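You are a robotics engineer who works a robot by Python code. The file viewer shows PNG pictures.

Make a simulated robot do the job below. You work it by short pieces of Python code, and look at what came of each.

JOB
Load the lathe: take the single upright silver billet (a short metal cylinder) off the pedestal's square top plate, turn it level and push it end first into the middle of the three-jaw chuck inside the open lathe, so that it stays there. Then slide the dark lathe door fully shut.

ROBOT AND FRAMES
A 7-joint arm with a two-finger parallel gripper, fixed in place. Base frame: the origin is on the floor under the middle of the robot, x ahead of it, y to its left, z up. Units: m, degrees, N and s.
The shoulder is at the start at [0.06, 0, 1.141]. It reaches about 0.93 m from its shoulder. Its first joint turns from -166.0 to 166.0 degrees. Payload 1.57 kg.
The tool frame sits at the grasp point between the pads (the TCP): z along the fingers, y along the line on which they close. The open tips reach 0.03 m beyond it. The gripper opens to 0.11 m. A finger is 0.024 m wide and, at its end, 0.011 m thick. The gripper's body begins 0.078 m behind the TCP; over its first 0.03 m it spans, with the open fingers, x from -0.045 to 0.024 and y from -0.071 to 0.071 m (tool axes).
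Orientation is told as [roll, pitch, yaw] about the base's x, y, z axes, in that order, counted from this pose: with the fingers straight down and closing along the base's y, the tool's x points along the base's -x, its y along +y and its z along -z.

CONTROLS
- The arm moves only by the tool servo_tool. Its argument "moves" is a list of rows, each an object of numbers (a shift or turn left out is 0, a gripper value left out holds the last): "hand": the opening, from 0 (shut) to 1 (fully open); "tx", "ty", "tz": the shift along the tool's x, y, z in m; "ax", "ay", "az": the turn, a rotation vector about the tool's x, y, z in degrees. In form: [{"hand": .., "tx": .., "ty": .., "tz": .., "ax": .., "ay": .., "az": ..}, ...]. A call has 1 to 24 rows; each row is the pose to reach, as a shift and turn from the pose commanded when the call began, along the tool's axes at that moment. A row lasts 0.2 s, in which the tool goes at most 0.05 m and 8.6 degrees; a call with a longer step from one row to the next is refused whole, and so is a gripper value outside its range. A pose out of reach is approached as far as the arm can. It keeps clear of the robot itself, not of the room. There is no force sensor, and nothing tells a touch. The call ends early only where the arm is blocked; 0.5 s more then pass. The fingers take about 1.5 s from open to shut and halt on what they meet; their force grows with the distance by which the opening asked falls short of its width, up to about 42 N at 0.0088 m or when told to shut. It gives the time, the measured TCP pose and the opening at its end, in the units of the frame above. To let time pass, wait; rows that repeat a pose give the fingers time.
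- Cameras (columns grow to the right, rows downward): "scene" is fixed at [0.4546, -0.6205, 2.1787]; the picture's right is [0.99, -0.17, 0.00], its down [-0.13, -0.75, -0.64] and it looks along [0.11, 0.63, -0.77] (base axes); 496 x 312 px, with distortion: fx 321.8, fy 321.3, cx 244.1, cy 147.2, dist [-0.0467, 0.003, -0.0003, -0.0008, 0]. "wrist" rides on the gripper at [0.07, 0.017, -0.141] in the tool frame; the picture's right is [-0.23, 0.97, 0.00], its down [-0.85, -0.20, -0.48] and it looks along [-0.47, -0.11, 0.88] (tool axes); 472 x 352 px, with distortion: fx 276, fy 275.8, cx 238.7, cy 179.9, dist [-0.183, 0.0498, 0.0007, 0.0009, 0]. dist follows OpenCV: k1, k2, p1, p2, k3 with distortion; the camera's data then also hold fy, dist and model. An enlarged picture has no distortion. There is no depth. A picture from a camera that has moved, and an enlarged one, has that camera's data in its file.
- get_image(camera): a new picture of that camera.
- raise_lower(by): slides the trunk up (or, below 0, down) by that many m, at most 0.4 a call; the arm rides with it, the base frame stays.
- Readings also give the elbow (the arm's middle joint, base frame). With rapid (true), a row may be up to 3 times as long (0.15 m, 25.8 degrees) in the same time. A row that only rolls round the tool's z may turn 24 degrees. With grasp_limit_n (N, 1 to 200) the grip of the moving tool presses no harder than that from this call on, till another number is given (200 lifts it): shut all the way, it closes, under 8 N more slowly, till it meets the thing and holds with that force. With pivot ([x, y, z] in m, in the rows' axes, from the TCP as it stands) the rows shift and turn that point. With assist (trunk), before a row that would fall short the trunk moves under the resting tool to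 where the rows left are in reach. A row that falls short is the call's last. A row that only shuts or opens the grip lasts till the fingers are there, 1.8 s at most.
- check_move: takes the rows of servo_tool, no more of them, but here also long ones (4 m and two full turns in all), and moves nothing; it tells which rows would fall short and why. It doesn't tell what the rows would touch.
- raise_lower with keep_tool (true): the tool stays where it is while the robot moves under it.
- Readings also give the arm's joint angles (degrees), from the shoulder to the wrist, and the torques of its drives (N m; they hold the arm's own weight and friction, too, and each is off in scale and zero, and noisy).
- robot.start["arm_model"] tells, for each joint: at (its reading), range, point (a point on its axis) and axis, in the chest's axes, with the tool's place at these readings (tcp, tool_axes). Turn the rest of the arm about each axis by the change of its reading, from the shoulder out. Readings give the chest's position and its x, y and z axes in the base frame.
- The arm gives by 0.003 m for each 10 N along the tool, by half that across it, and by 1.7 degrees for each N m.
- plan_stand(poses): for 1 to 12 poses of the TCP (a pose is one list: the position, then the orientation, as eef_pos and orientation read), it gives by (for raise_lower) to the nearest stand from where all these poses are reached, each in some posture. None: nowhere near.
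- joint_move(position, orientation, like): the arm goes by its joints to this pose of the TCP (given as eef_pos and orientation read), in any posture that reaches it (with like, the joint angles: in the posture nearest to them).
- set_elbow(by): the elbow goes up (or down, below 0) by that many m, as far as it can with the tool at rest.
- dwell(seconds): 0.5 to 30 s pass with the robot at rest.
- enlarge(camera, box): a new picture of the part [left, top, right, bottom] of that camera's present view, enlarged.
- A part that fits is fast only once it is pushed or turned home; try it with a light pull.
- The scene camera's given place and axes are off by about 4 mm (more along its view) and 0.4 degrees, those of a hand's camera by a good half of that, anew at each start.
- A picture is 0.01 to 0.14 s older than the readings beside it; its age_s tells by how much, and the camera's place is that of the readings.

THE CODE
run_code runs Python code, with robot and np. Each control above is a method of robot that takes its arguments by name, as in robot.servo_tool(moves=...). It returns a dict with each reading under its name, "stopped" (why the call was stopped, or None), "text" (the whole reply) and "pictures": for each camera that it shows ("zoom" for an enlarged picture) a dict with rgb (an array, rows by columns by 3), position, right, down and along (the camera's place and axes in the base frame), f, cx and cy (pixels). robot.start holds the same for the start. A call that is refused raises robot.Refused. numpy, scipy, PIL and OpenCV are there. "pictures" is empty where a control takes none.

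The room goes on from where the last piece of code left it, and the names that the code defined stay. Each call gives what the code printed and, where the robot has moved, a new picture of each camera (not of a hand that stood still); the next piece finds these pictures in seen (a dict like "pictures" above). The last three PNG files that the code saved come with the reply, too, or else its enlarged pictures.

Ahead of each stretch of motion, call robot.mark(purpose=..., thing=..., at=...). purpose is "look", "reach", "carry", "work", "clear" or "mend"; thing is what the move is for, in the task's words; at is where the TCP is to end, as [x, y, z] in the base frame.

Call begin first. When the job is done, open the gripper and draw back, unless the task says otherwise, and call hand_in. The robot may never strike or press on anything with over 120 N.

Request:
begin()

```text
The code runs in /workdir/runs/start0.
clock: 0.0
eef_pos: [0.2867, 0.2497, 1.3935]
orientation: [-0.1, 0.1, 0.1]
opening: 0.11
joint angles: [-47.5, -12.3, 17.5, 59.7, 0.0, 115.2, 47.5]
joint torques: [0.69, -8.55, -8.48, -7.61, -0.01, 0.11, 0.16]
elbow: [0.0741, 0.011, 1.4471]
trunk travel left (down, up): [-0.548, 0.042]
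chest position: [-0.0001, 0.0005, 1.1397]
chest axes: [[1.0, 0.0004, 0.0], [-0.0004, 1.0, -0.0001], [0.0, 0.0001, 1.0]]
at 0 s; pictures: scene, wrist
```

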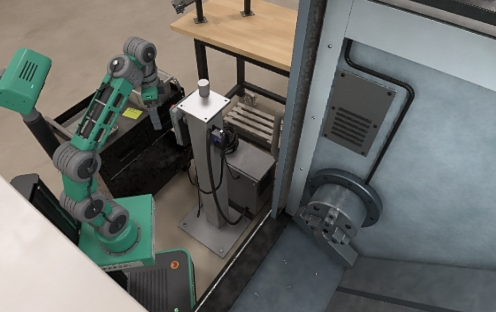

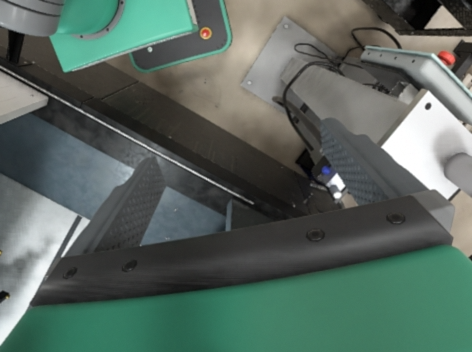

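```python
import pprint
s=robot.start
for k,v in s.items():
    if k not in('pictures',): print(k, v)
for c,p in s['pictures'].items():
    print(c,{k:v for k,v in p.items() if k!='rgb'})
from PIL import Image
def save(p,name,scale=1):
    im=Image.fromarray(p['rgb'] if isinstance(p,dict) else p)
    if scale!=1: im=im.resize((im.width*scale,im.height*scale),Image.LANCZOS)
    im.save(name)
r=robot.enlarge(camera='scene',box=[0,0,496,312])
print({k:v for k,v in r['pictures']['zoom'].items() if k!='rgb'}, r['pictures']['zoom']['rgb'].shape)
save(s['pictures']['scene'],'a.png',3)
save(s['pictures']['wrist'],'b.png',3)
```

```text
stopped None
text clock: 0.0
eef_pos: [0.2867, 0.2497, 1.3935]
orientation: [-0.1, 0.1, 0.1]
opening: 0.11
joint angles: [-47.5, -12.3, 17.5, 59.7, 0.0, 115.2, 47.5]
joint torques: [0.69, -8.55, -8.48, -7.61, -0.01, 0.11, 0.16]
elbow: [0.0741, 0.011, 1.4471]
trunk travel left (down, up): [-0.548, 0.042]
chest position: [-0.0001, 0.0005, 1.1397]
chest axes: [[1.0, 0.0004, 0.0], [-0.0004, 1.0, -0.0001], [0.0, 0.0001, 1.0]]
clock 0.0
eef_pos [0.2867, 0.2497, 1.3935]
orientation [-0.1, 0.1, 0.1]
opening 0.11
joint angles [-47.5, -12.3, 17.5, 59.7, 0.0, 115.2, 47.5]
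joint torques [0.69, -8.55, -8.48, -7.61, -0.01, 0.11, 0.16]
elbow [0.0741, 0.011, 1.4471]
trunk travel left (down, up) [-0.548, 0.042]
chest position [-0.0001, 0.0005, 1.1397]
chest axes [[1.0, 0.0004, 0.0], [-0.0004, 1.0, -0.0001], [0.0, 0.0001, 1.0]]
arm_model {'at': [-47.49, -12.32, 17.5, 59.66, 0.01, 115.16, 47.45], 'range': [[-164.0, 164.0], [-84.0, 118.0], [-26.0, 95.0], [2.0, 147.0], [-84.0, 84.0], [-115.0, 115.0], [-172.0, 172.0]], 'point': [[0.06, -0.0001, -0.164], [0.06, -0.0001, 0.0001], [0.0375, -0.0247, 0.1529], [0.072, 0.0129, 0.3053], [0.2405, 0.1967, 0.4634], [0.2878, 0.2482, 0.4963], [0.2878, 0.2482, 0.4263]], 'axis': [[0.0, 0.0001, -1.0], [-0.7371, 0.6758, 0.0001], [-0.7371, 0.6758, 0.0001], [-0.7371, 0.6758, 0.0001], [0.2873, 0.3135, -0.9051], [-0.737, 0.6758, 0.0001], [0.0, 0.0001, -1.0]], 'slides': [False, False, False, False, False, False, False], 'tcp': [0.2877, 0.2483, 0.2533], 'tool_axes': [[-1.0, -0.0005, 0.0], [-0.0005, 1.0, 0.0001], [0.0, 0.0001, -1.0]]}
scene {'position': array([ 0.4546, -0.6205,  2.1787]), 'right': array([ 0.9857, -0.1682,  0.    ]), 'down': array([-0.1287, -0.7541, -0.6441]), 'along': array([ 0.1084,  0.6349, -0.765 ]), 'f': 321.8, 'cx': 244.1, 'cy': 147.2, 'fy': 321.3, 'dist': array([-0.0467,  0.003 , -0.0003, -0.0008,  0.    ]), 'model': 'radial', 'age_s': 0.093}
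wrist {'position': array([0.2168, 0.2652, 1.5348]), 'right': array([ 0.2259,  0.9742, -0.0012]), 'down': array([ 0.8562, -0.1979,  0.4772]), 'along': array([ 0.4646, -0.1088, -0.8788]), 'f': 276.0, 'cx': 238.7, 'cy': 179.9, 'fy': 275.8, 'dist': array([-0.183 ,  0.0498,  0.0007,  0.0009,  0.    ]), 'model': 'radial', 'age_s': 0.021}
{'position': array([ 0.4546, -0.6205,  2.1787]), 'right': array([ 0.9857, -0.1682,  0.    ]), 'down': array([-0.1287, -0.7541, -0.6441]), 'along': array([ 0.1084,  0.6349, -0.765 ]), 'f': 307.4, 'cx': 243.2, 'cy': 146.6, 'age_s': 0.093} (312, 496, 3)
at 0 s; pictures: a.png, b.png
```

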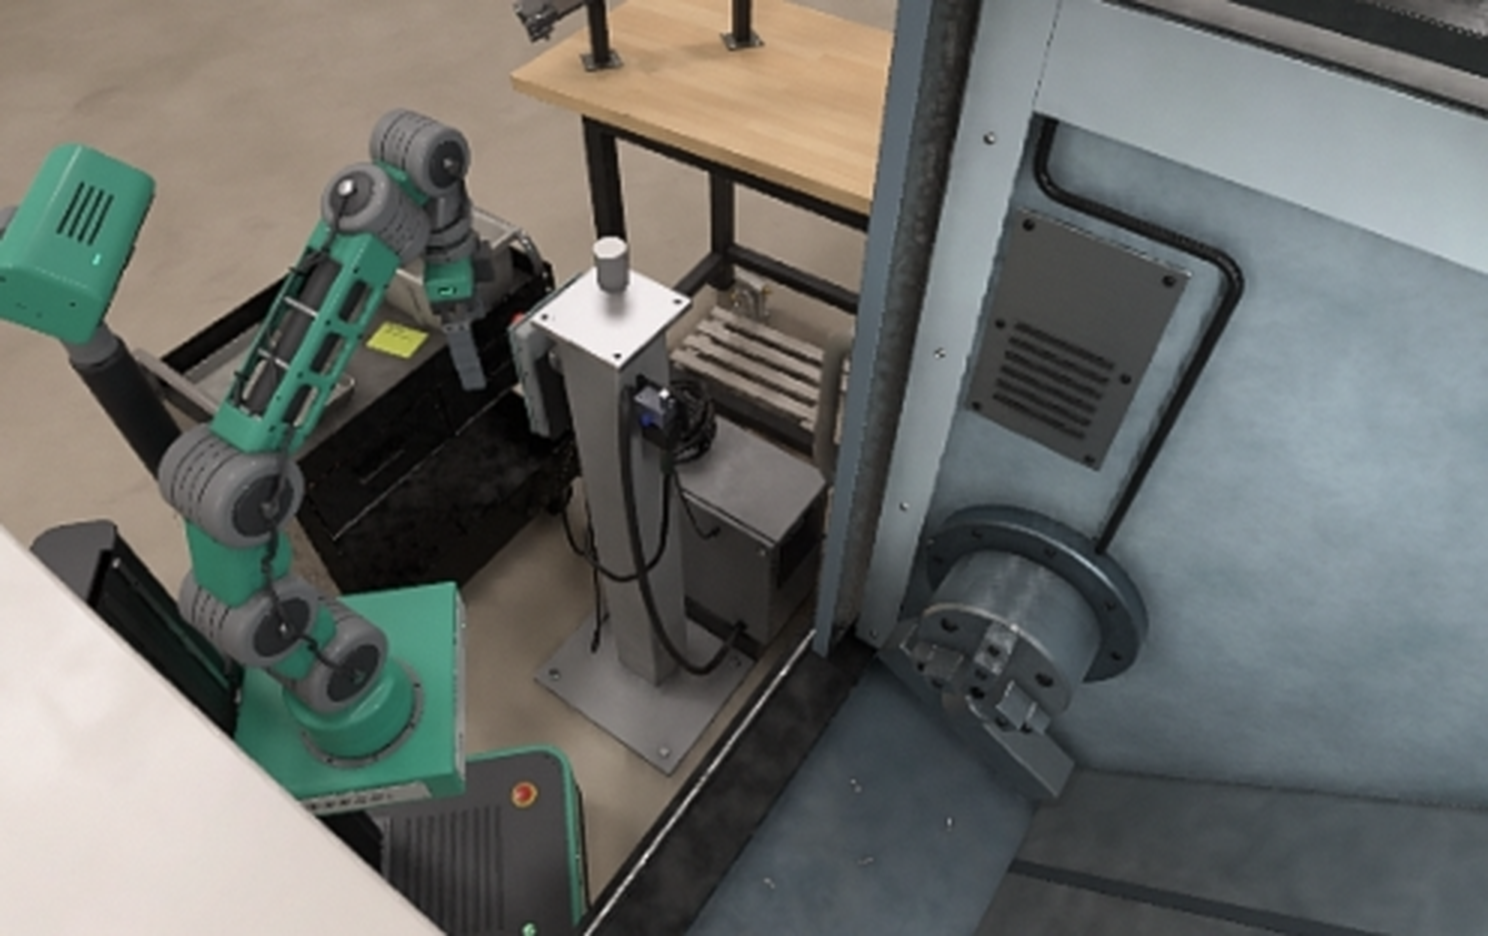

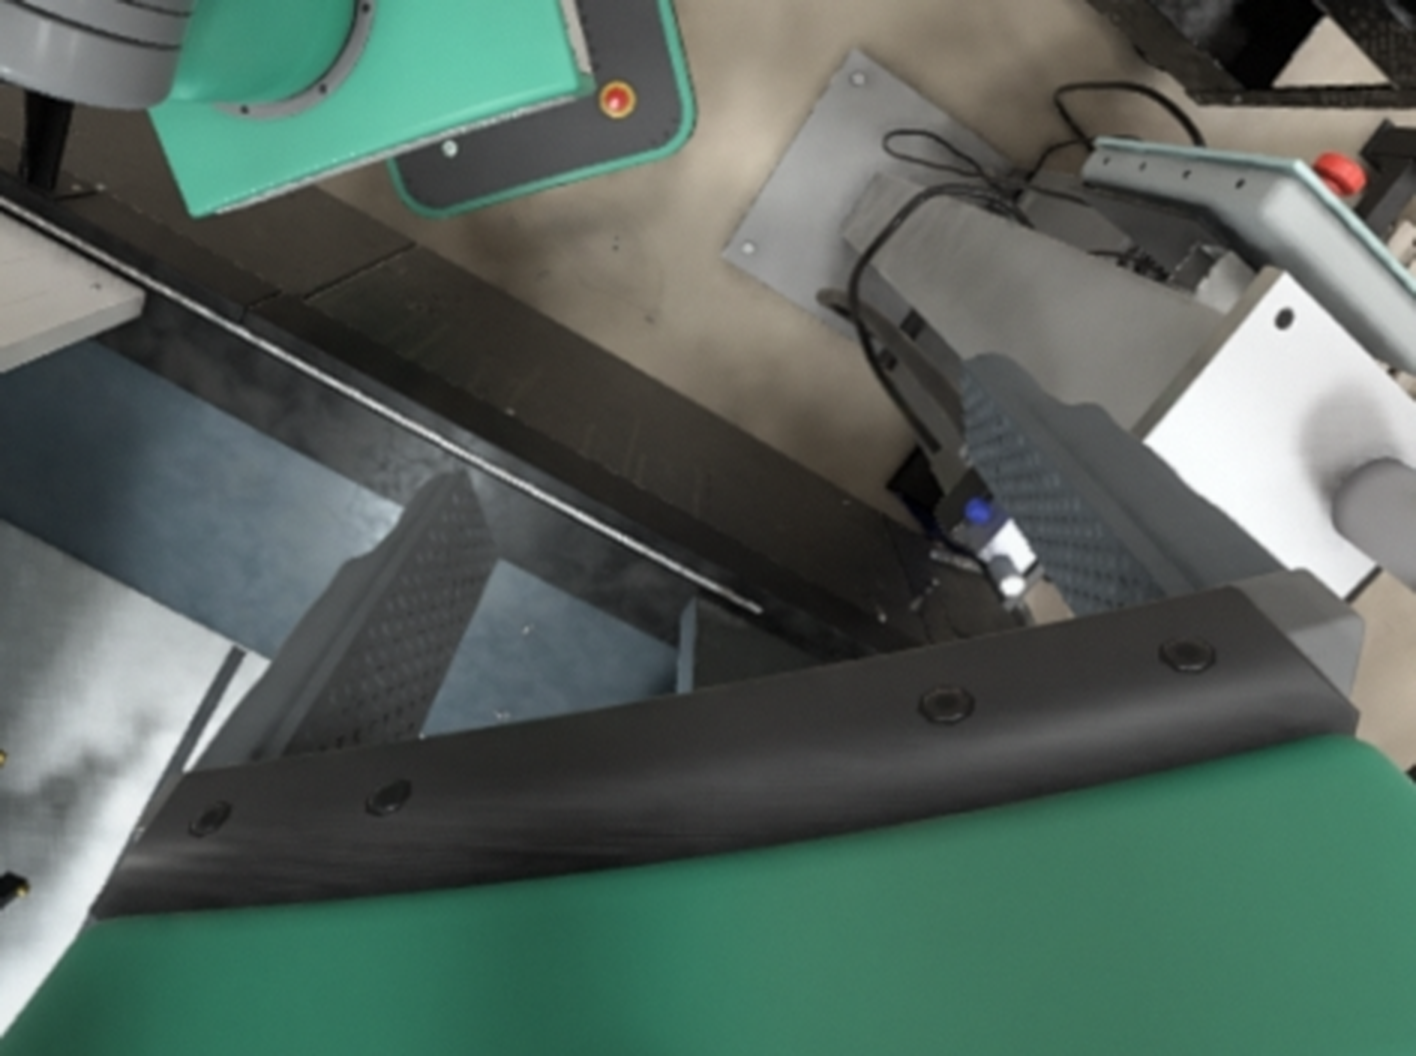

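```python
Z={}
def zoom(cam,box,name,scale=2):
    r=robot.enlarge(camera=cam,box=box)
    p=r['pictures']['zoom']; Z[name]=p
    save(p,name+'.png',scale)
    print(name,p['rgb'].shape,{k:v for k,v in p.items() if k!='rgb'})
    return p
zoom('scene',[165,65,245,135],'bil',3)
zoom('scene',[285,160,395,275],'chk',3)
zoom('wrist',[360,70,472,220],'wbil',3)
```

```text
bil (312, 496, 3) {'position': array([ 0.4546, -0.6205,  2.1787]), 'right': array([ 0.9857, -0.1682,  0.    ]), 'down': array([-0.1287, -0.7541, -0.6441]), 'along': array([ 0.1084,  0.6349, -0.765 ]), 'f': 1421.9, 'cx': 421.6, 'cy': 365.6, 'age_s': 0.093}
chk (312, 496, 3) {'position': array([ 0.4546, -0.6205,  2.1787]), 'right': array([ 0.9857, -0.1682,  0.    ]), 'down': array([-0.1287, -0.7541, -0.6441]), 'along': array([ 0.1084,  0.6349, -0.765 ]), 'f': 852.7, 'cx': -10.3, 'cy': -34.2, 'age_s': 0.093}
wbil (351, 472, 3) {'position': array([0.2168, 0.2652, 1.5348]), 'right': array([ 0.2259,  0.9742, -0.0012]), 'down': array([ 0.8562, -0.1979,  0.4772]), 'along': array([ 0.4646, -0.1088, -0.8788]), 'f': 553.5, 'cx': -118.1, 'cy': 258.8, 'age_s': 0.021}
at 0 s; pictures: bil.png, chk.png, wbil.png
```

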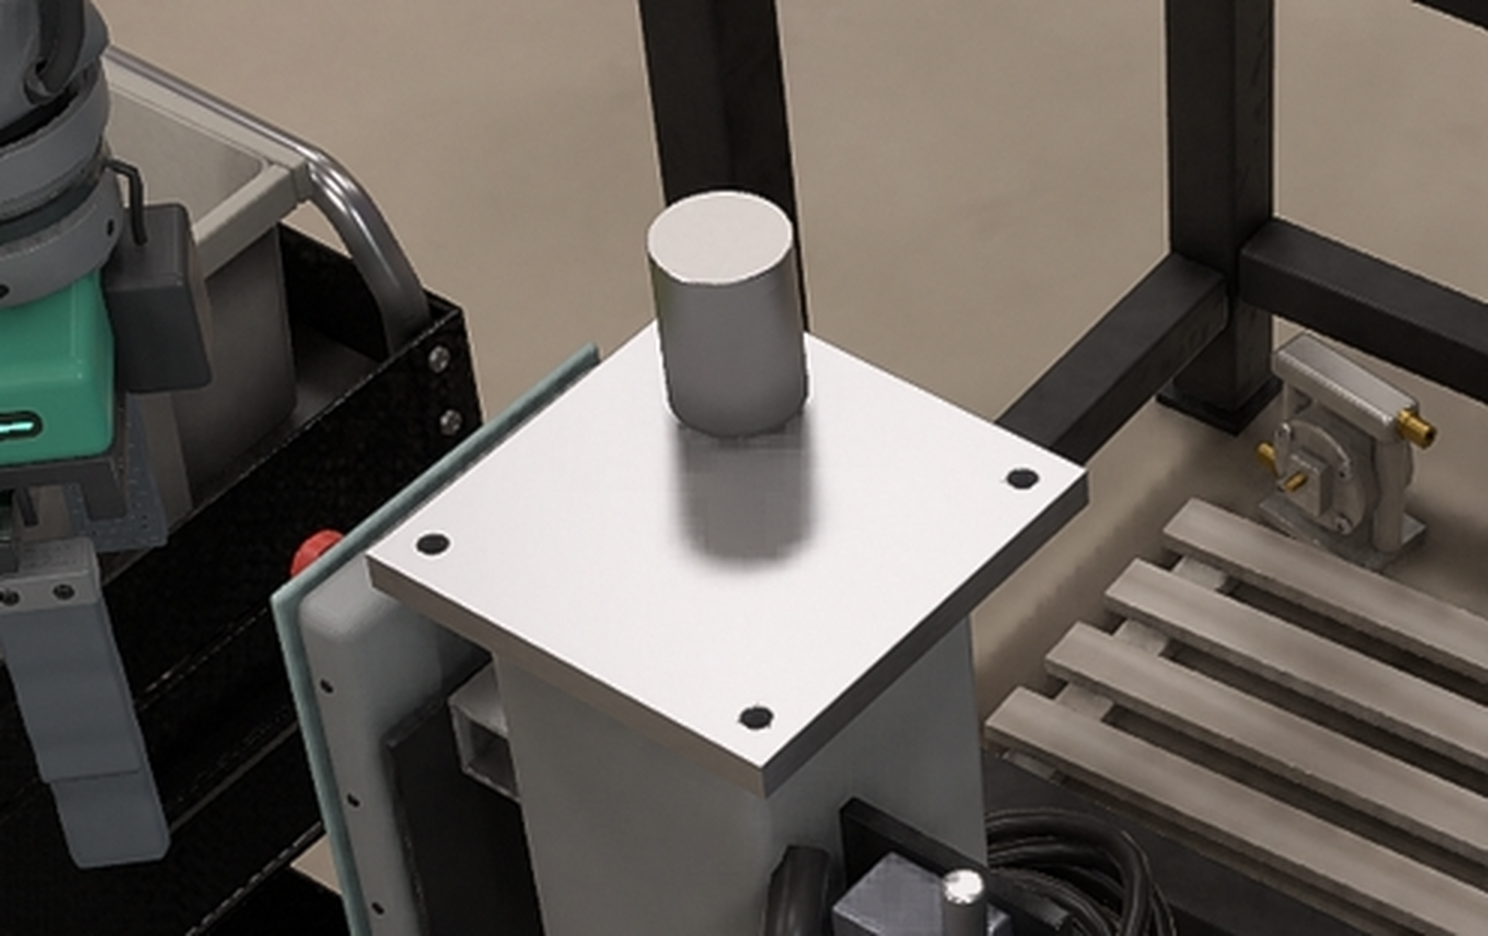

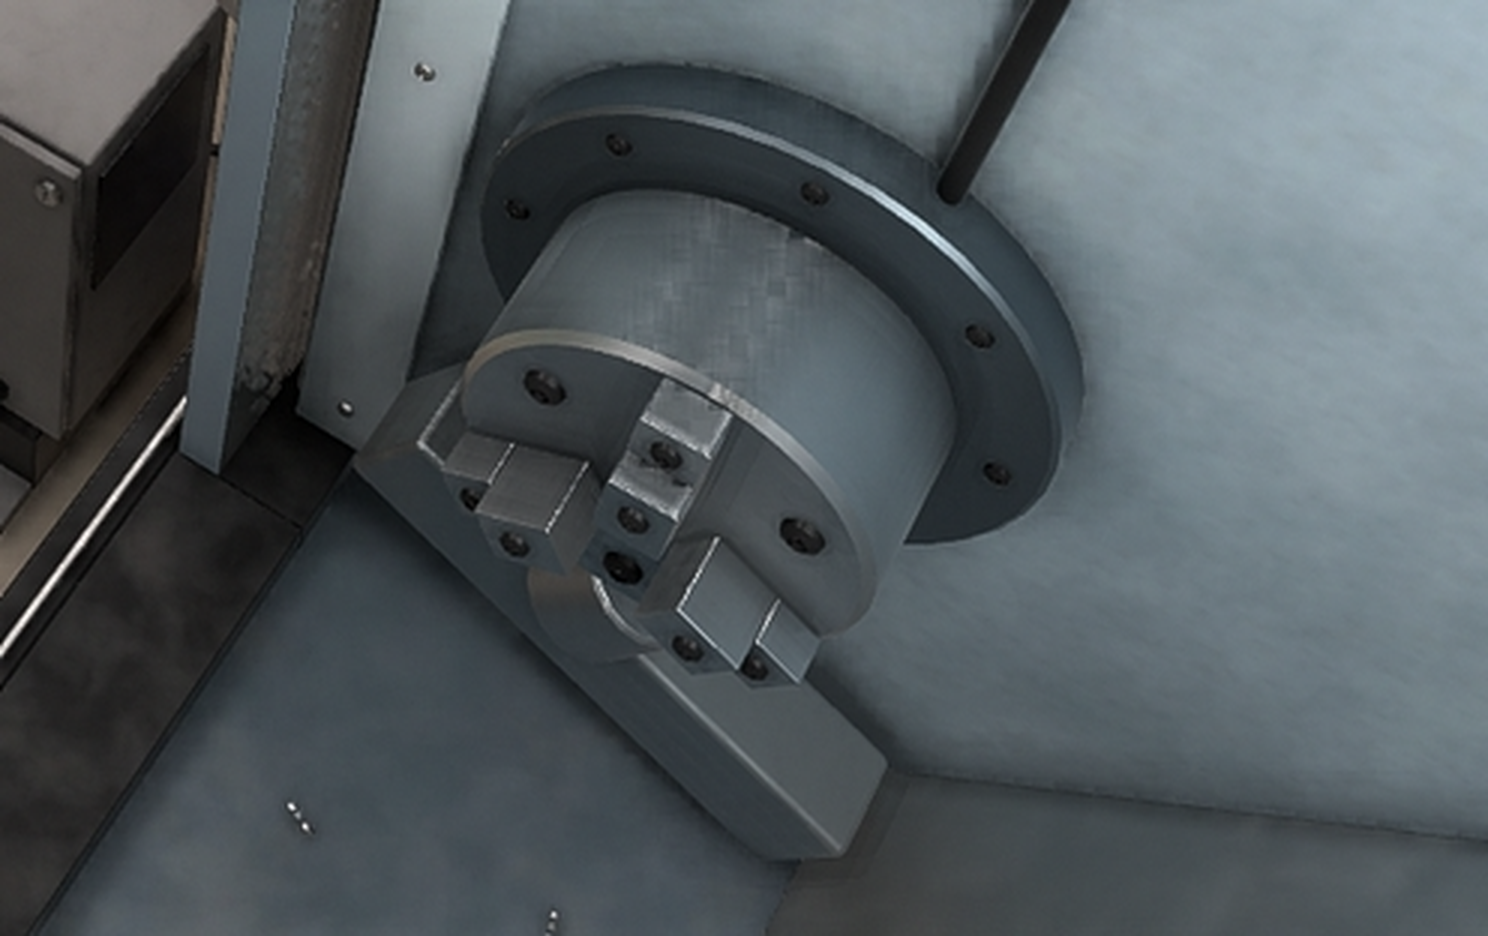

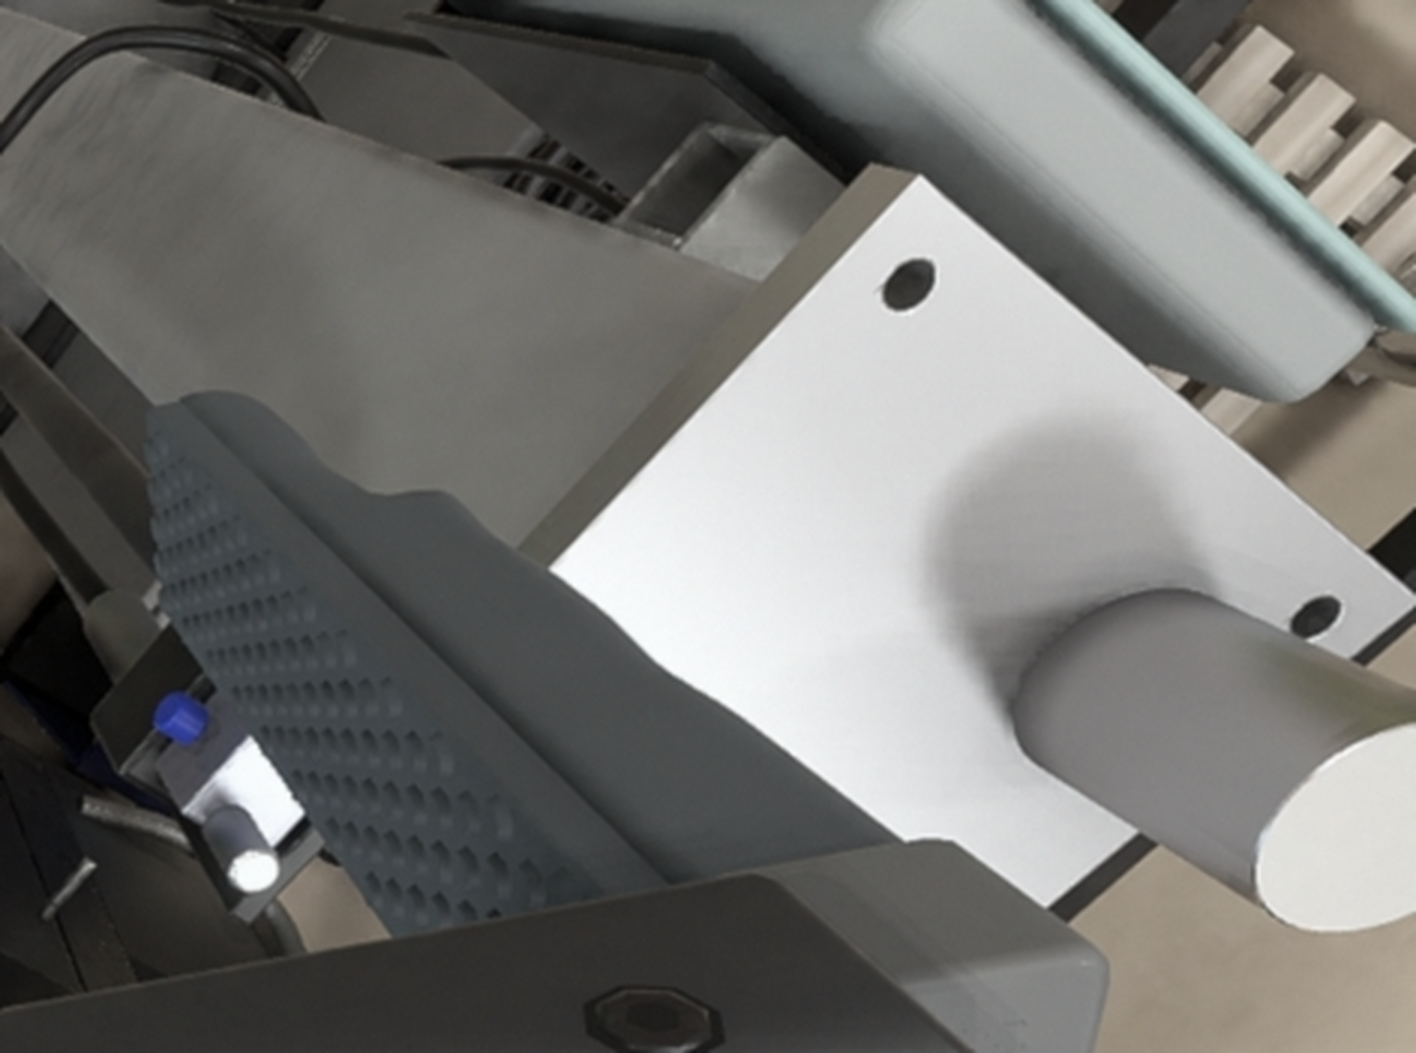

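```python
import cv2
from scipy.spatial.transform import Rotation as Rot
from scipy.optimize import least_squares
np.set_printoptions(precision=4,suppress=True,linewidth=150)
def ray(p,u,v):
    if 'dist' in p and p.get('dist') is not None:
        K=np.array([[p['f'],0,p['cx']],[0,p.get('fy',p['f']),p['cy']],[0,0,1]])
        x,y=cv2.undistortPointsIter(np.array([[[u,v]]],float),K,np.array(p['dist']),None,None,(3,100,1e-9))[0,0]
    else:
        x=(u-p['cx'])/p['f'];y=(v-p['cy'])/p['f']
    d=np.array(p['right'])*x+np.array(p['down'])*y+np.array(p['along'])
    return np.array(p['position']),d/np.linalg.norm(d)
def rs(p,u,v,s=3): return ray(p,(u+.5)/s-.5,(v+.5)/s-.5)
def proj(p,X):
    X=np.atleast_2d(X)-np.array(p['position'])
    c=np.stack([X@p['right'],X@p['down'],X@p['along']],1)
    x=c[:,0]/c[:,2];y=c[:,1]/c[:,2]
    if 'dist' in p and p.get('dist') is not None:
        k1,k2,p1,p2,k3=p['dist'];r2=x*x+y*y;g=1+k1*r2+k2*r2**2+k3*r2**3
        x,y=x*g+2*p1*x*y+p2*(r2+2*x*x),y*g+p1*(r2+2*y*y)+2*p2*x*y
    return np.stack([x*p['f']+p['cx'],y*p.get('fy',p['f'])+p['cy']],1)
def tri(*rays):
    A=np.zeros((3,3));b=np.zeros(3)
    for o,d in rays:
        M=np.eye(3)-np.outer(d,d);A+=M;b+=M@o
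    X=np.linalg.solve(A,b)
    return X,[round(float(np.linalg.norm(np.cross(X-o,d))),4) for o,d in rays]
def onz(r,z):
    o,d=r;return o+d*(z-o[2])/d[2]
def onplane(r,P,n):
    o,d=r;return o+d*((np.array(P)-o)@n)/(d@n)
S0=s['pictures']['scene'];W0=s['pictures']['wrist']
print('corner',tri(rs(Z['bil'],367,554),rs(Z['wbil'],920,176)))
print('hole',tri(rs(Z['bil'],432,543),rs(Z['wbil'],909,284)))
print('pin',tri(rs(Z['bil'],963,885),rs(Z['wbil'],253,870)))
print('estop',tri(rs(S0,524,794),rs(W0,617,99)))
print('baseplate',tri(rs(S0,664,751),rs(W0,748,247)),tri(rs(S0,555,674),rs(W0,857,78)))
print('rail end',tri(rs(S0,812,634),rs(W0,760,610)))
zoom('wrist',[0,0,130,130],'wdoor',3)
zoom('wrist',[0,170,130,352],'wl',3)
zoom('scene',[150,170,330,312],'sill',3)
```

```text
corner (array([0.3316, 0.5133, 1.1678]), [0.0006, 0.0006])
hole (array([0.3541, 0.5131, 1.1694]), [0.0009, 0.0009])
pin (array([0.5202, 0.3857, 1.1007]), [0.0006, 0.0006])
estop (array([0.1616, 0.1308, 0.2705]), [0.0009, 0.0009])
baseplate (array([0.4455, 0.2658, 0.0483]), [0.0003, 0.0003]) (array([0.2092, 0.5025, 0.0441]), [0.001, 0.001])
rail end (array([0.7436, 0.179 , 0.695 ]), [0.0221, 0.0221])
wdoor (351, 472, 3) {'position': array([0.2168, 0.2652, 1.5348]), 'right': array([ 0.2259,  0.9742, -0.0012]), 'down': array([ 0.8562, -0.1979,  0.4772]), 'along': array([ 0.4646, -0.1088, -0.8788]), 'f': 585.1, 'cx': 623.5, 'cy': 460.7, 'age_s': 0.021}
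wl (351, 472, 3) {'position': array([0.2168, 0.2652, 1.5348]), 'right': array([ 0.2259,  0.9742, -0.0012]), 'down': array([ 0.8562, -0.1979,  0.4772]), 'along': array([ 0.4646, -0.1088, -0.8788]), 'f': 444.0, 'cx': 473.2, 'cy': 18.8, 'age_s': 0.021}
sill (312, 496, 3) {'position': array([ 0.4546, -0.6205,  2.1787]), 'right': array([ 0.9857, -0.1682,  0.    ]), 'down': array([-0.1287, -0.7541, -0.6441]), 'along': array([ 0.1084,  0.6349, -0.765 ]), 'f': 691.4, 'cx': 256.6, 'cy': -49.1, 'age_s': 0.093}
at 0 s; pictures: wdoor.png, wl.png, sill.png
```

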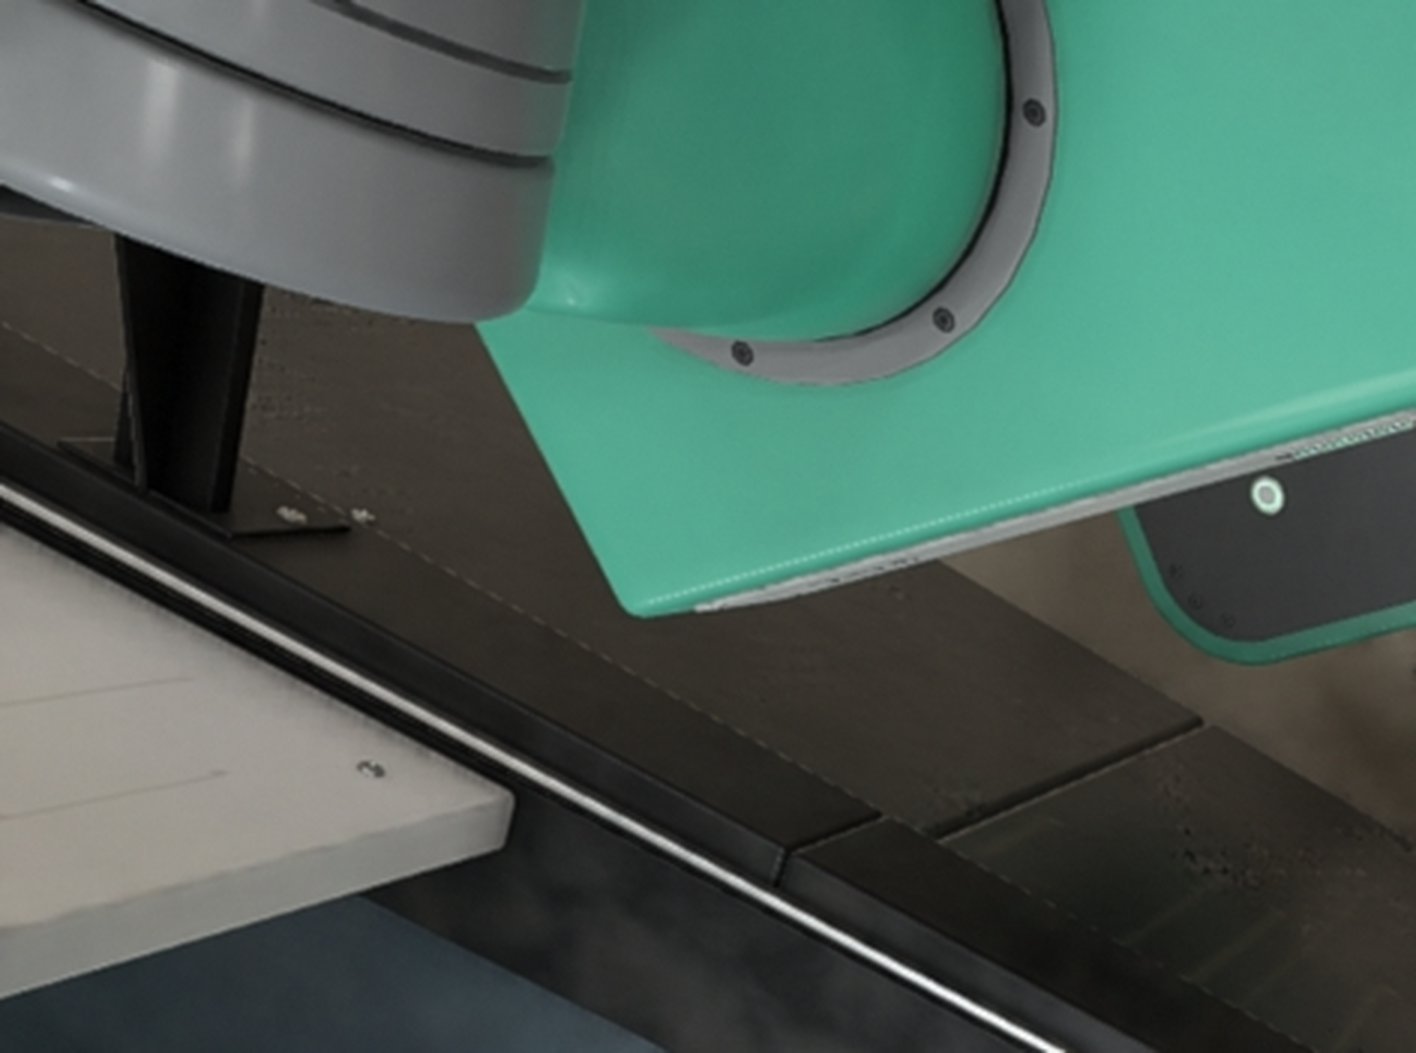

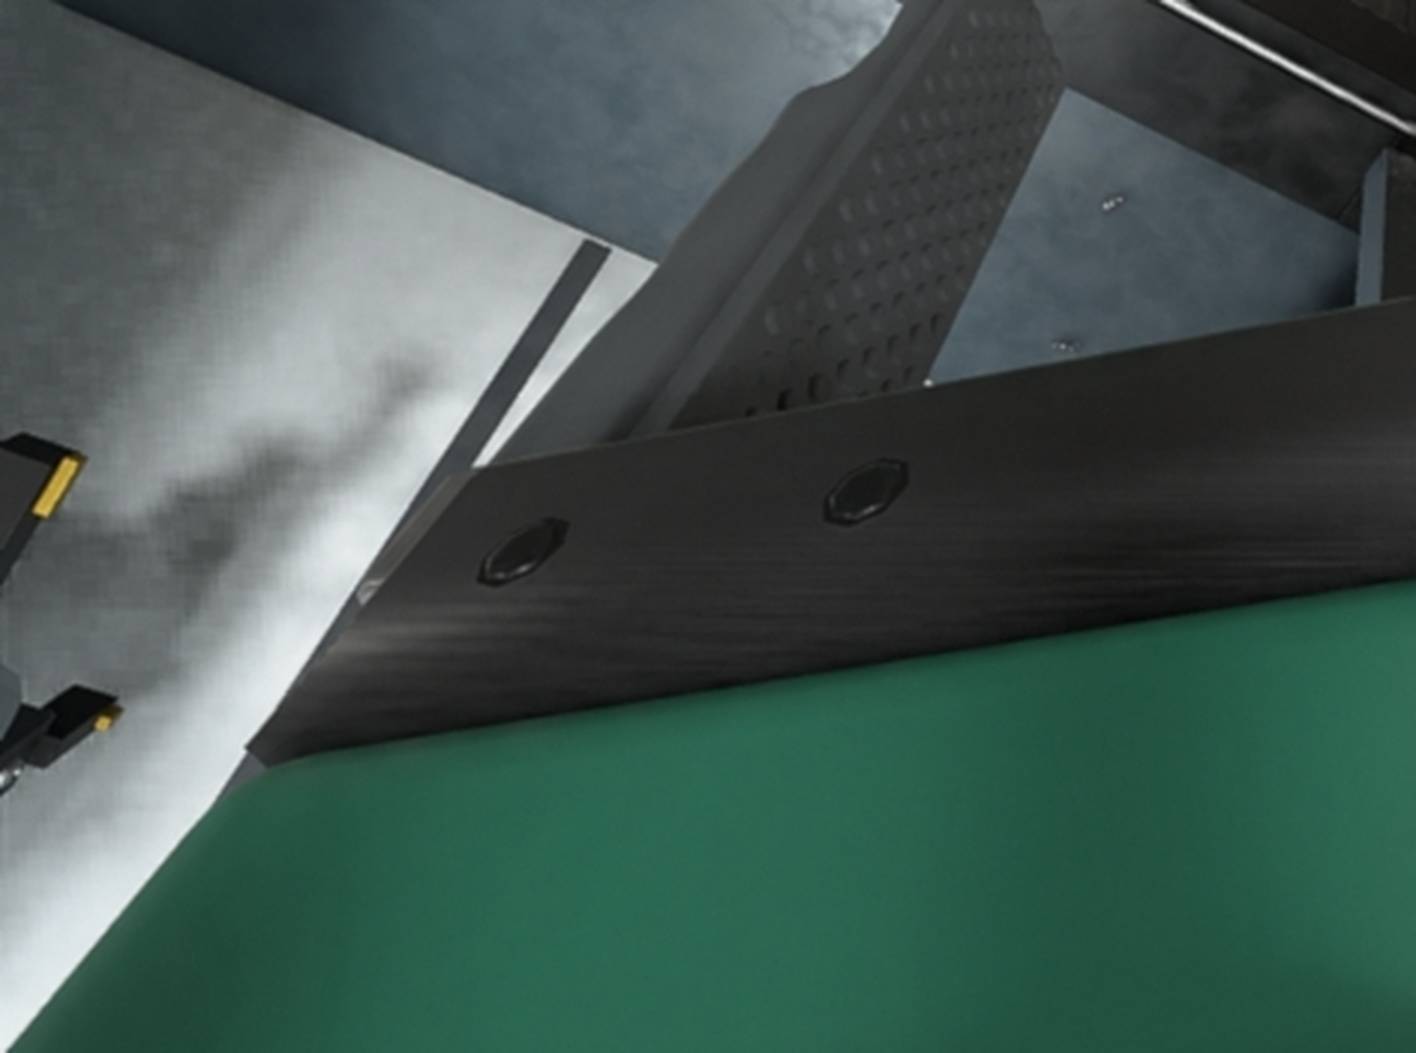

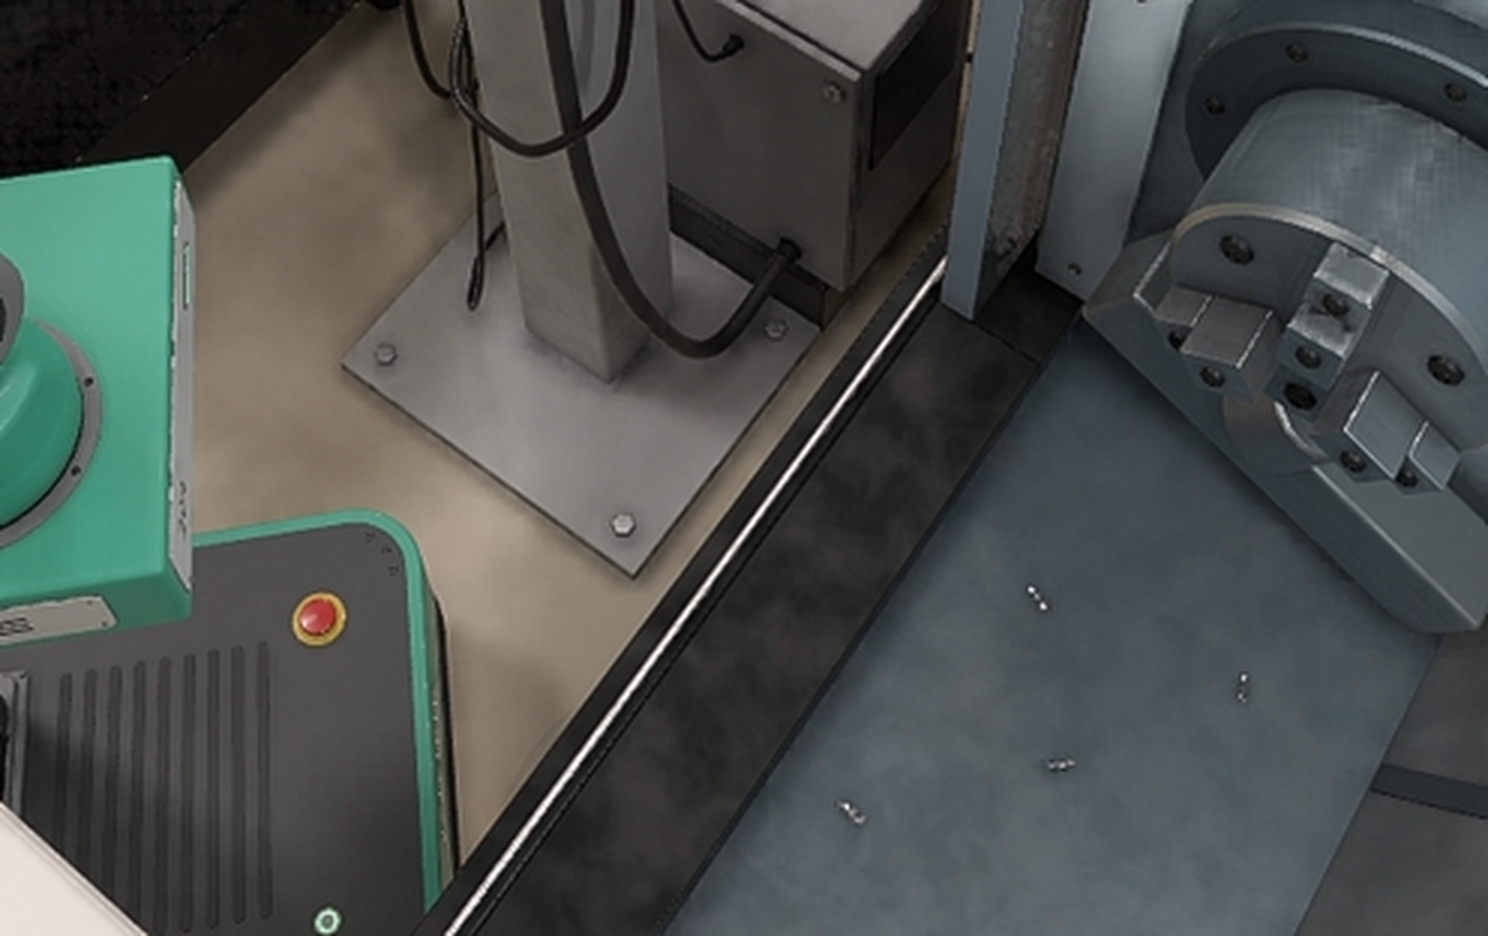

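```python
def plane_from(r1,r2):
    n=np.cross(r1[1],r2[1]);n/=np.linalg.norm(n);return r1[0],n
def line2(pl1,pl2):
    d=np.cross(pl1[1],pl2[1]);d/=np.linalg.norm(d)
    P=np.linalg.lstsq(np.array([pl1[1],pl2[1]]),np.array([pl1[1]@pl1[0],pl2[1]@pl2[0]]),rcond=None)[0]
    return P,d
pl1=plane_from(rs(Z['sill'],452,932),rs(Z['sill'],944,262))
pl2=plane_from(rs(Z['wdoor'],0,490),rs(W0,757,609))
P,d=line2(pl1,pl2);print(P,d,np.degrees(np.arctan2(d[1],d[0])))
for z in (0.7,0.75,0.8):
    a=onz(rs(Z['sill'],452,932),z);b=onz(rs(Z['sill'],944,262),z);print(z,a,b,np.degrees(np.arctan2(*(b-a)[1::-1])))
    a=onz(rs(Z['wdoor'],0,490),z);b=onz(rs(W0,757,609),z);print(z,a,b,np.degrees(np.arctan2(*(b-a)[1::-1])))
print('chip1',tri(rs(Z['sill'],1038,598),rs(Z['wl'],1112,203)))
print('chip2',tri(rs(Z['sill'],1060,765),rs(Z['wl'],1066,345)))
print('chip2b',tri(rs(Z['sill'],1243,688),rs(Z['wl'],1066,345)))
print('jamb foot',tri(rs(Z['sill'],941,303),rs(Z['wl'],1387,150)),tri(rs(Z['sill'],973,320),rs(Z['wl'],1365,172)))
# plate
zp=1.168
for nm,uv in dict(L=(367,554),F=(762,766),R=(1087,470)).items(): print(nm,onz(rs(Z['bil'],*uv),zp))
zoom('scene',[190,72,218,102],'bil2',3)
zoom('scene',[300,195,360,255],'chk2',3)
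zoom('scene',[0,150,170,312],'beige',3)
```

```text
[ 0.2848 -0.2835  0.7068] [-0.707  -0.7072  0.0012] -134.98906853985326
0.7 [ 0.3067 -0.2592  0.7   ] [0.7288 0.1628 0.7   ] 44.994669002422526
0.7 [ 0.0589 -0.5148  0.7   ] [0.7601 0.1875 0.7   ] 45.046082710721286
0.75 [ 0.3117 -0.2714  0.75  ] [0.7195 0.1363 0.75  ] 44.994669002422526
0.75 [ 0.0684 -0.4681  0.75  ] [0.7275 0.1921 0.75  ] 45.04608271072128
0.8 [ 0.3167 -0.2836  0.8   ] [0.7103 0.1098 0.8   ] 44.99466900242252
0.8 [ 0.0778 -0.4214  0.8   ] [0.695  0.1968 0.8   ] 45.04608271072128
chip1 (array([ 0.7402, -0.1041,  0.6785]), [0.0007, 0.0007])
chip2 (array([ 0.7701, -0.1907,  0.7234]), [0.0637, 0.0637])
chip2b (array([ 0.8677, -0.1897,  0.6768]), [0.0011, 0.0011])
jamb foot (array([0.7175, 0.1217, 0.7149]), [0.002, 0.002]) (array([0.7367, 0.1022, 0.7129]), [0.0009, 0.0009])
L [0.3319 0.5139 1.168 ]
F [0.4574 0.3881 1.168 ]
R [0.5843 0.515  1.168 ]
bil2 (312, 496, 3) {'position': array([ 0.4546, -0.6205,  2.1787]), 'right': array([ 0.9857, -0.1682,  0.    ]), 'down': array([-0.1287, -0.7541, -0.6441]), 'along': array([ 0.1084,  0.6349, -0.765 ]), 'f': 3311.0, 'cx': 661.4, 'cy': 777.5, 'age_s': 0.093}
chk2 (312, 496, 3) {'position': array([ 0.4546, -0.6205,  2.1787]), 'right': array([ 0.9857, -0.1682,  0.    ]), 'down': array([-0.1287, -0.7541, -0.6441]), 'along': array([ 0.1084,  0.6349, -0.765 ]), 'f': 1636.3, 'cx': -193.1, 'cy': -244.4, 'age_s': 0.093}
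beige (312, 496, 3) {'position': array([ 0.4546, -0.6205,  2.1787]), 'right': array([ 0.9857, -0.1682,  0.    ]), 'down': array([-0.1287, -0.7541, -0.6441]), 'along': array([ 0.1084,  0.6349, -0.765 ]), 'f': 593.3, 'cx': 510.8, 'cy': -5.3, 'age_s': 0.093}
at 0 s; pictures: bil2.png, chk2.png, beige.png
```

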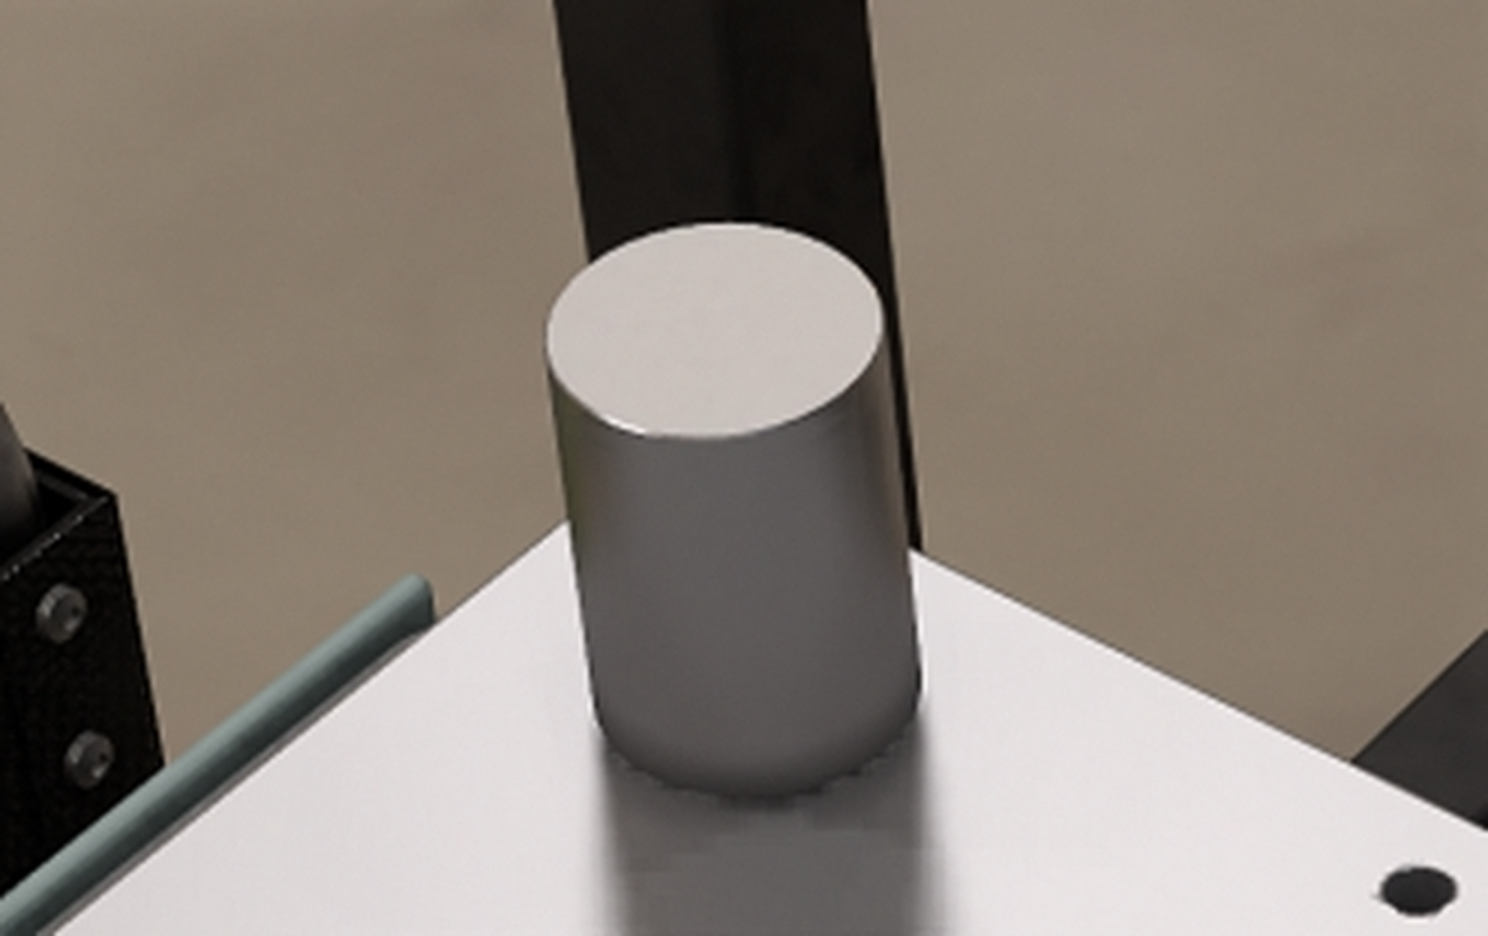

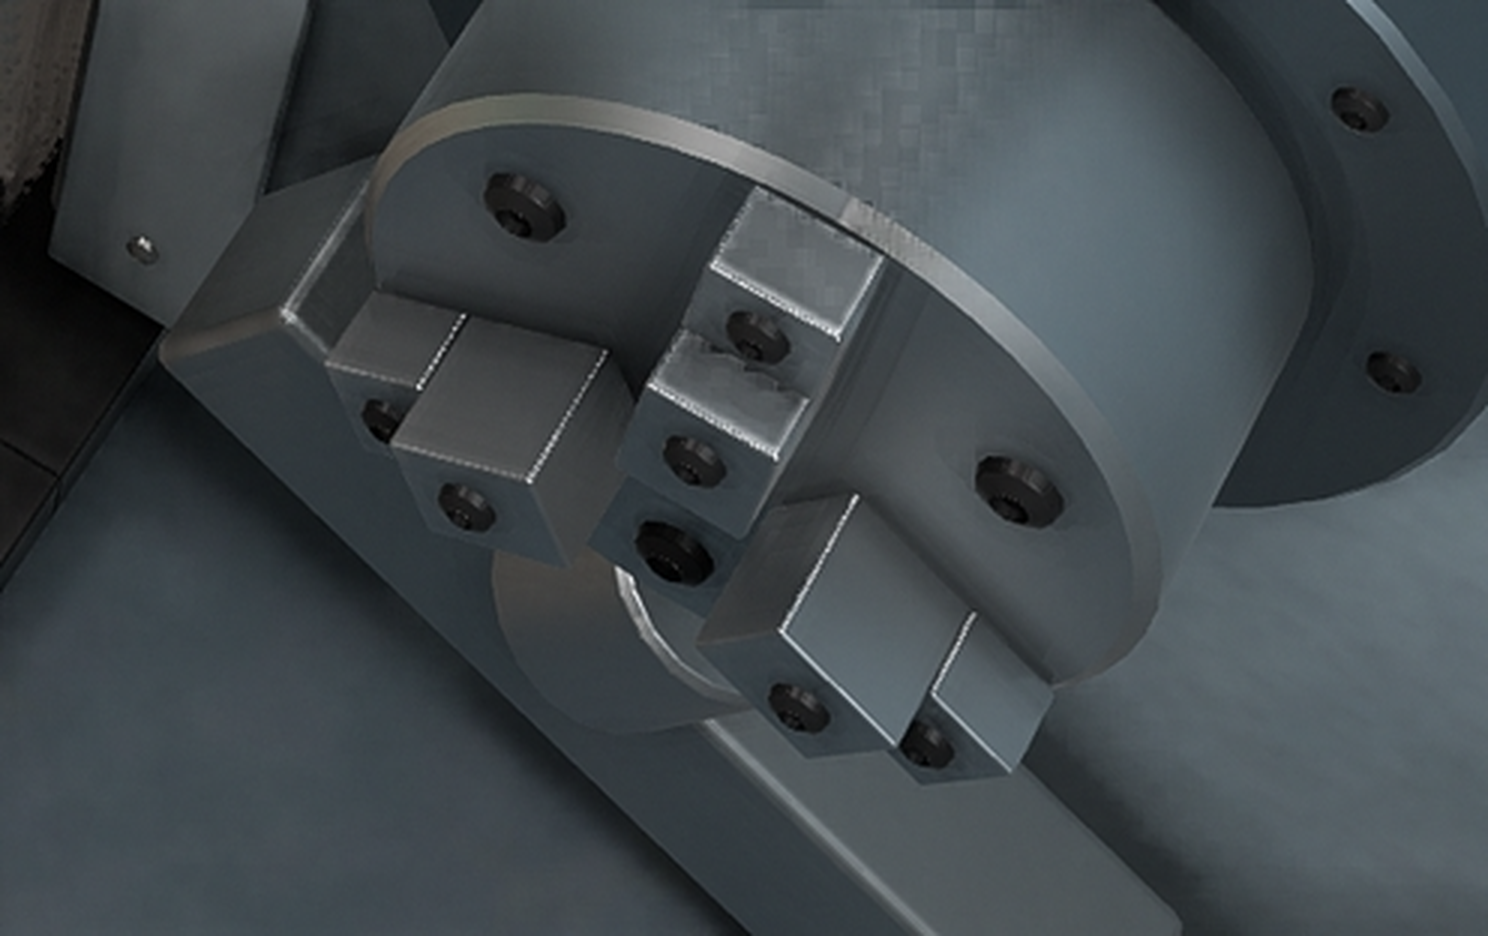

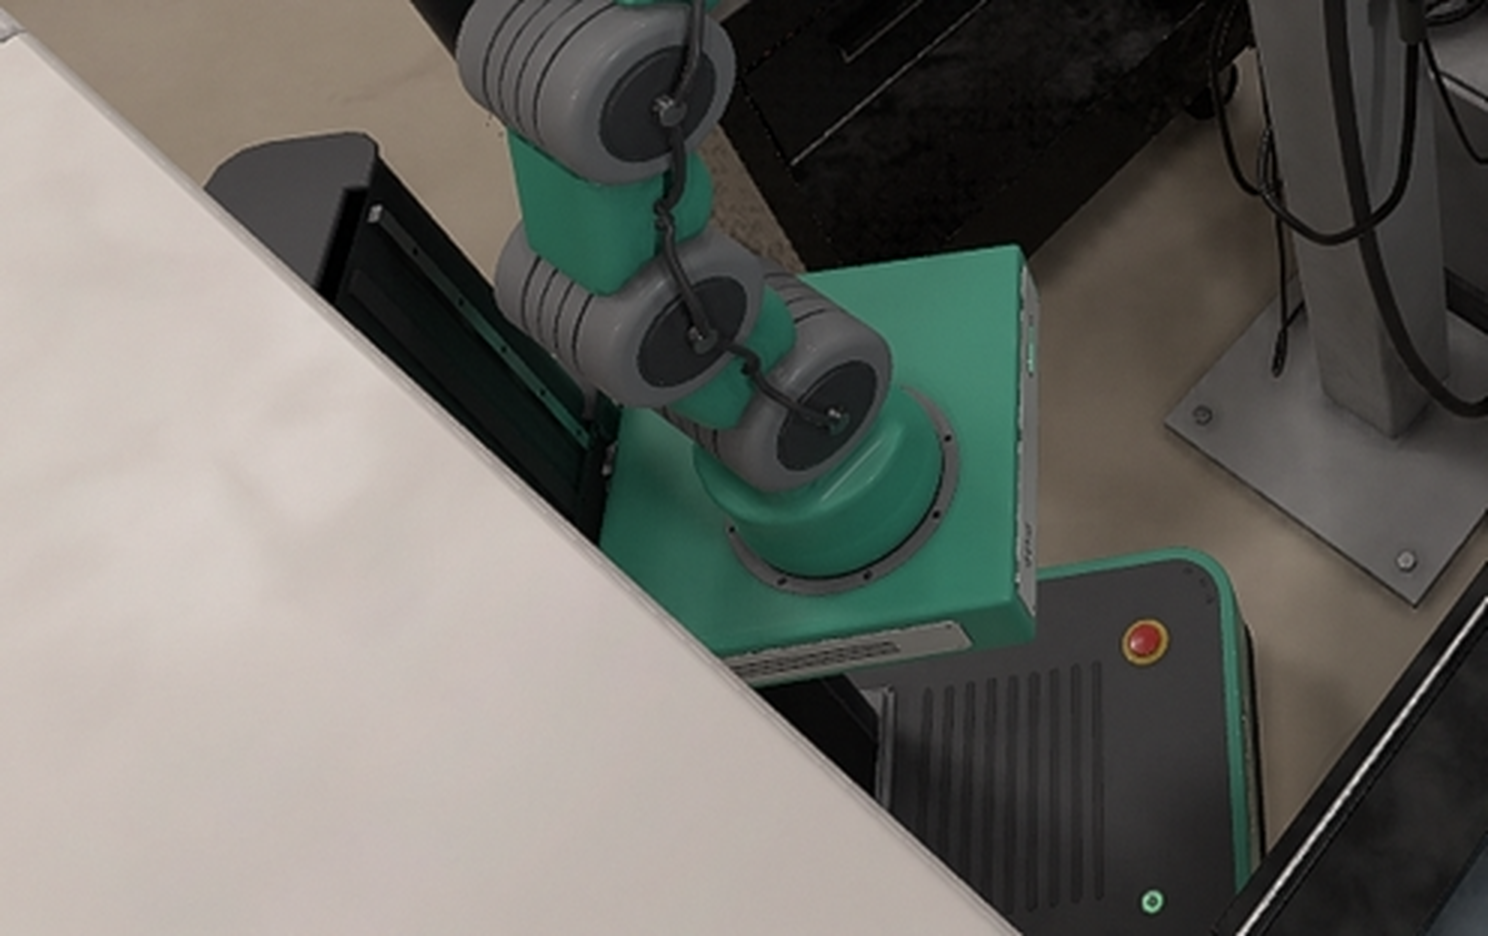

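```python
A_=np.array([1,1,0])/2**.5; N_=np.array([1,-1,0])/2**.5; Z_=np.array([0,0,1.])
def L(X): X=np.asarray(X); return np.stack([X@A_,X@N_,X@Z_],-1)
def B(a,n,z): return a*A_+n*N_+z*Z_
print('beige foot',L(onz(rs(Z['wdoor'],513,795),0.712)),L(onz(rs(Z['wdoor'],505,848),0.712)))
print('beige up',L(onplane(rs(Z['wdoor'],0,950),B(0,0.42,0),N_)))
print('beige scene',L(onplane(rs(Z['beige'],1020,934),B(0,0.42,0),N_)),L(onplane(rs(Z['beige'],30,25),B(0,0.42,0),N_)))
print('door edge',L(onplane(rs(S0,897,0),B(0,0.421,0),N_)),L(onplane(rs(S0,815,650),B(0,0.421,0),N_)))
zoom('scene',[250,95,320,175],'hdl',3)
zoom('scene',[250,0,380,110],'top',3)
zoom('wrist',[190,150,370,250],'wd2',3)
```

```text
beige foot [-0.1041  0.4139  0.712 ] [-0.1022  0.4403  0.712 ]
beige up [-0.1032  0.42    0.9594]
beige scene [-0.0935  0.42    1.1647] [-0.1098  0.42    1.9265]
door edge [0.5918 0.421  1.8175] [0.6016 0.421  0.7016]
hdl (312, 496, 3) {'position': array([ 0.4546, -0.6205,  2.1787]), 'right': array([ 0.9857, -0.1682,  0.    ]), 'down': array([-0.1287, -0.7541, -0.6441]), 'along': array([ 0.1084,  0.6349, -0.765 ]), 'f': 1246.2, 'cx': 89.0, 'cy': 203.1, 'age_s': 0.093}
top (312, 496, 3) {'position': array([ 0.4546, -0.6205,  2.1787]), 'right': array([ 0.9857, -0.1682,  0.    ]), 'down': array([-0.1287, -0.7541, -0.6441]), 'along': array([ 0.1084,  0.6349, -0.765 ]), 'f': 888.3, 'cx': 48.5, 'cy': 414.4, 'age_s': 0.093}
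wd2 (351, 472, 3) {'position': array([0.2168, 0.2652, 1.5348]), 'right': array([ 0.2259,  0.9742, -0.0012]), 'down': array([ 0.8562, -0.1979,  0.4772]), 'along': array([ 0.4646, -0.1088, -0.8788]), 'f': 692.4, 'cx': 124.4, 'cy': 121.8, 'age_s': 0.021}
at 0 s; pictures: hdl.png, top.png, wd2.png
```

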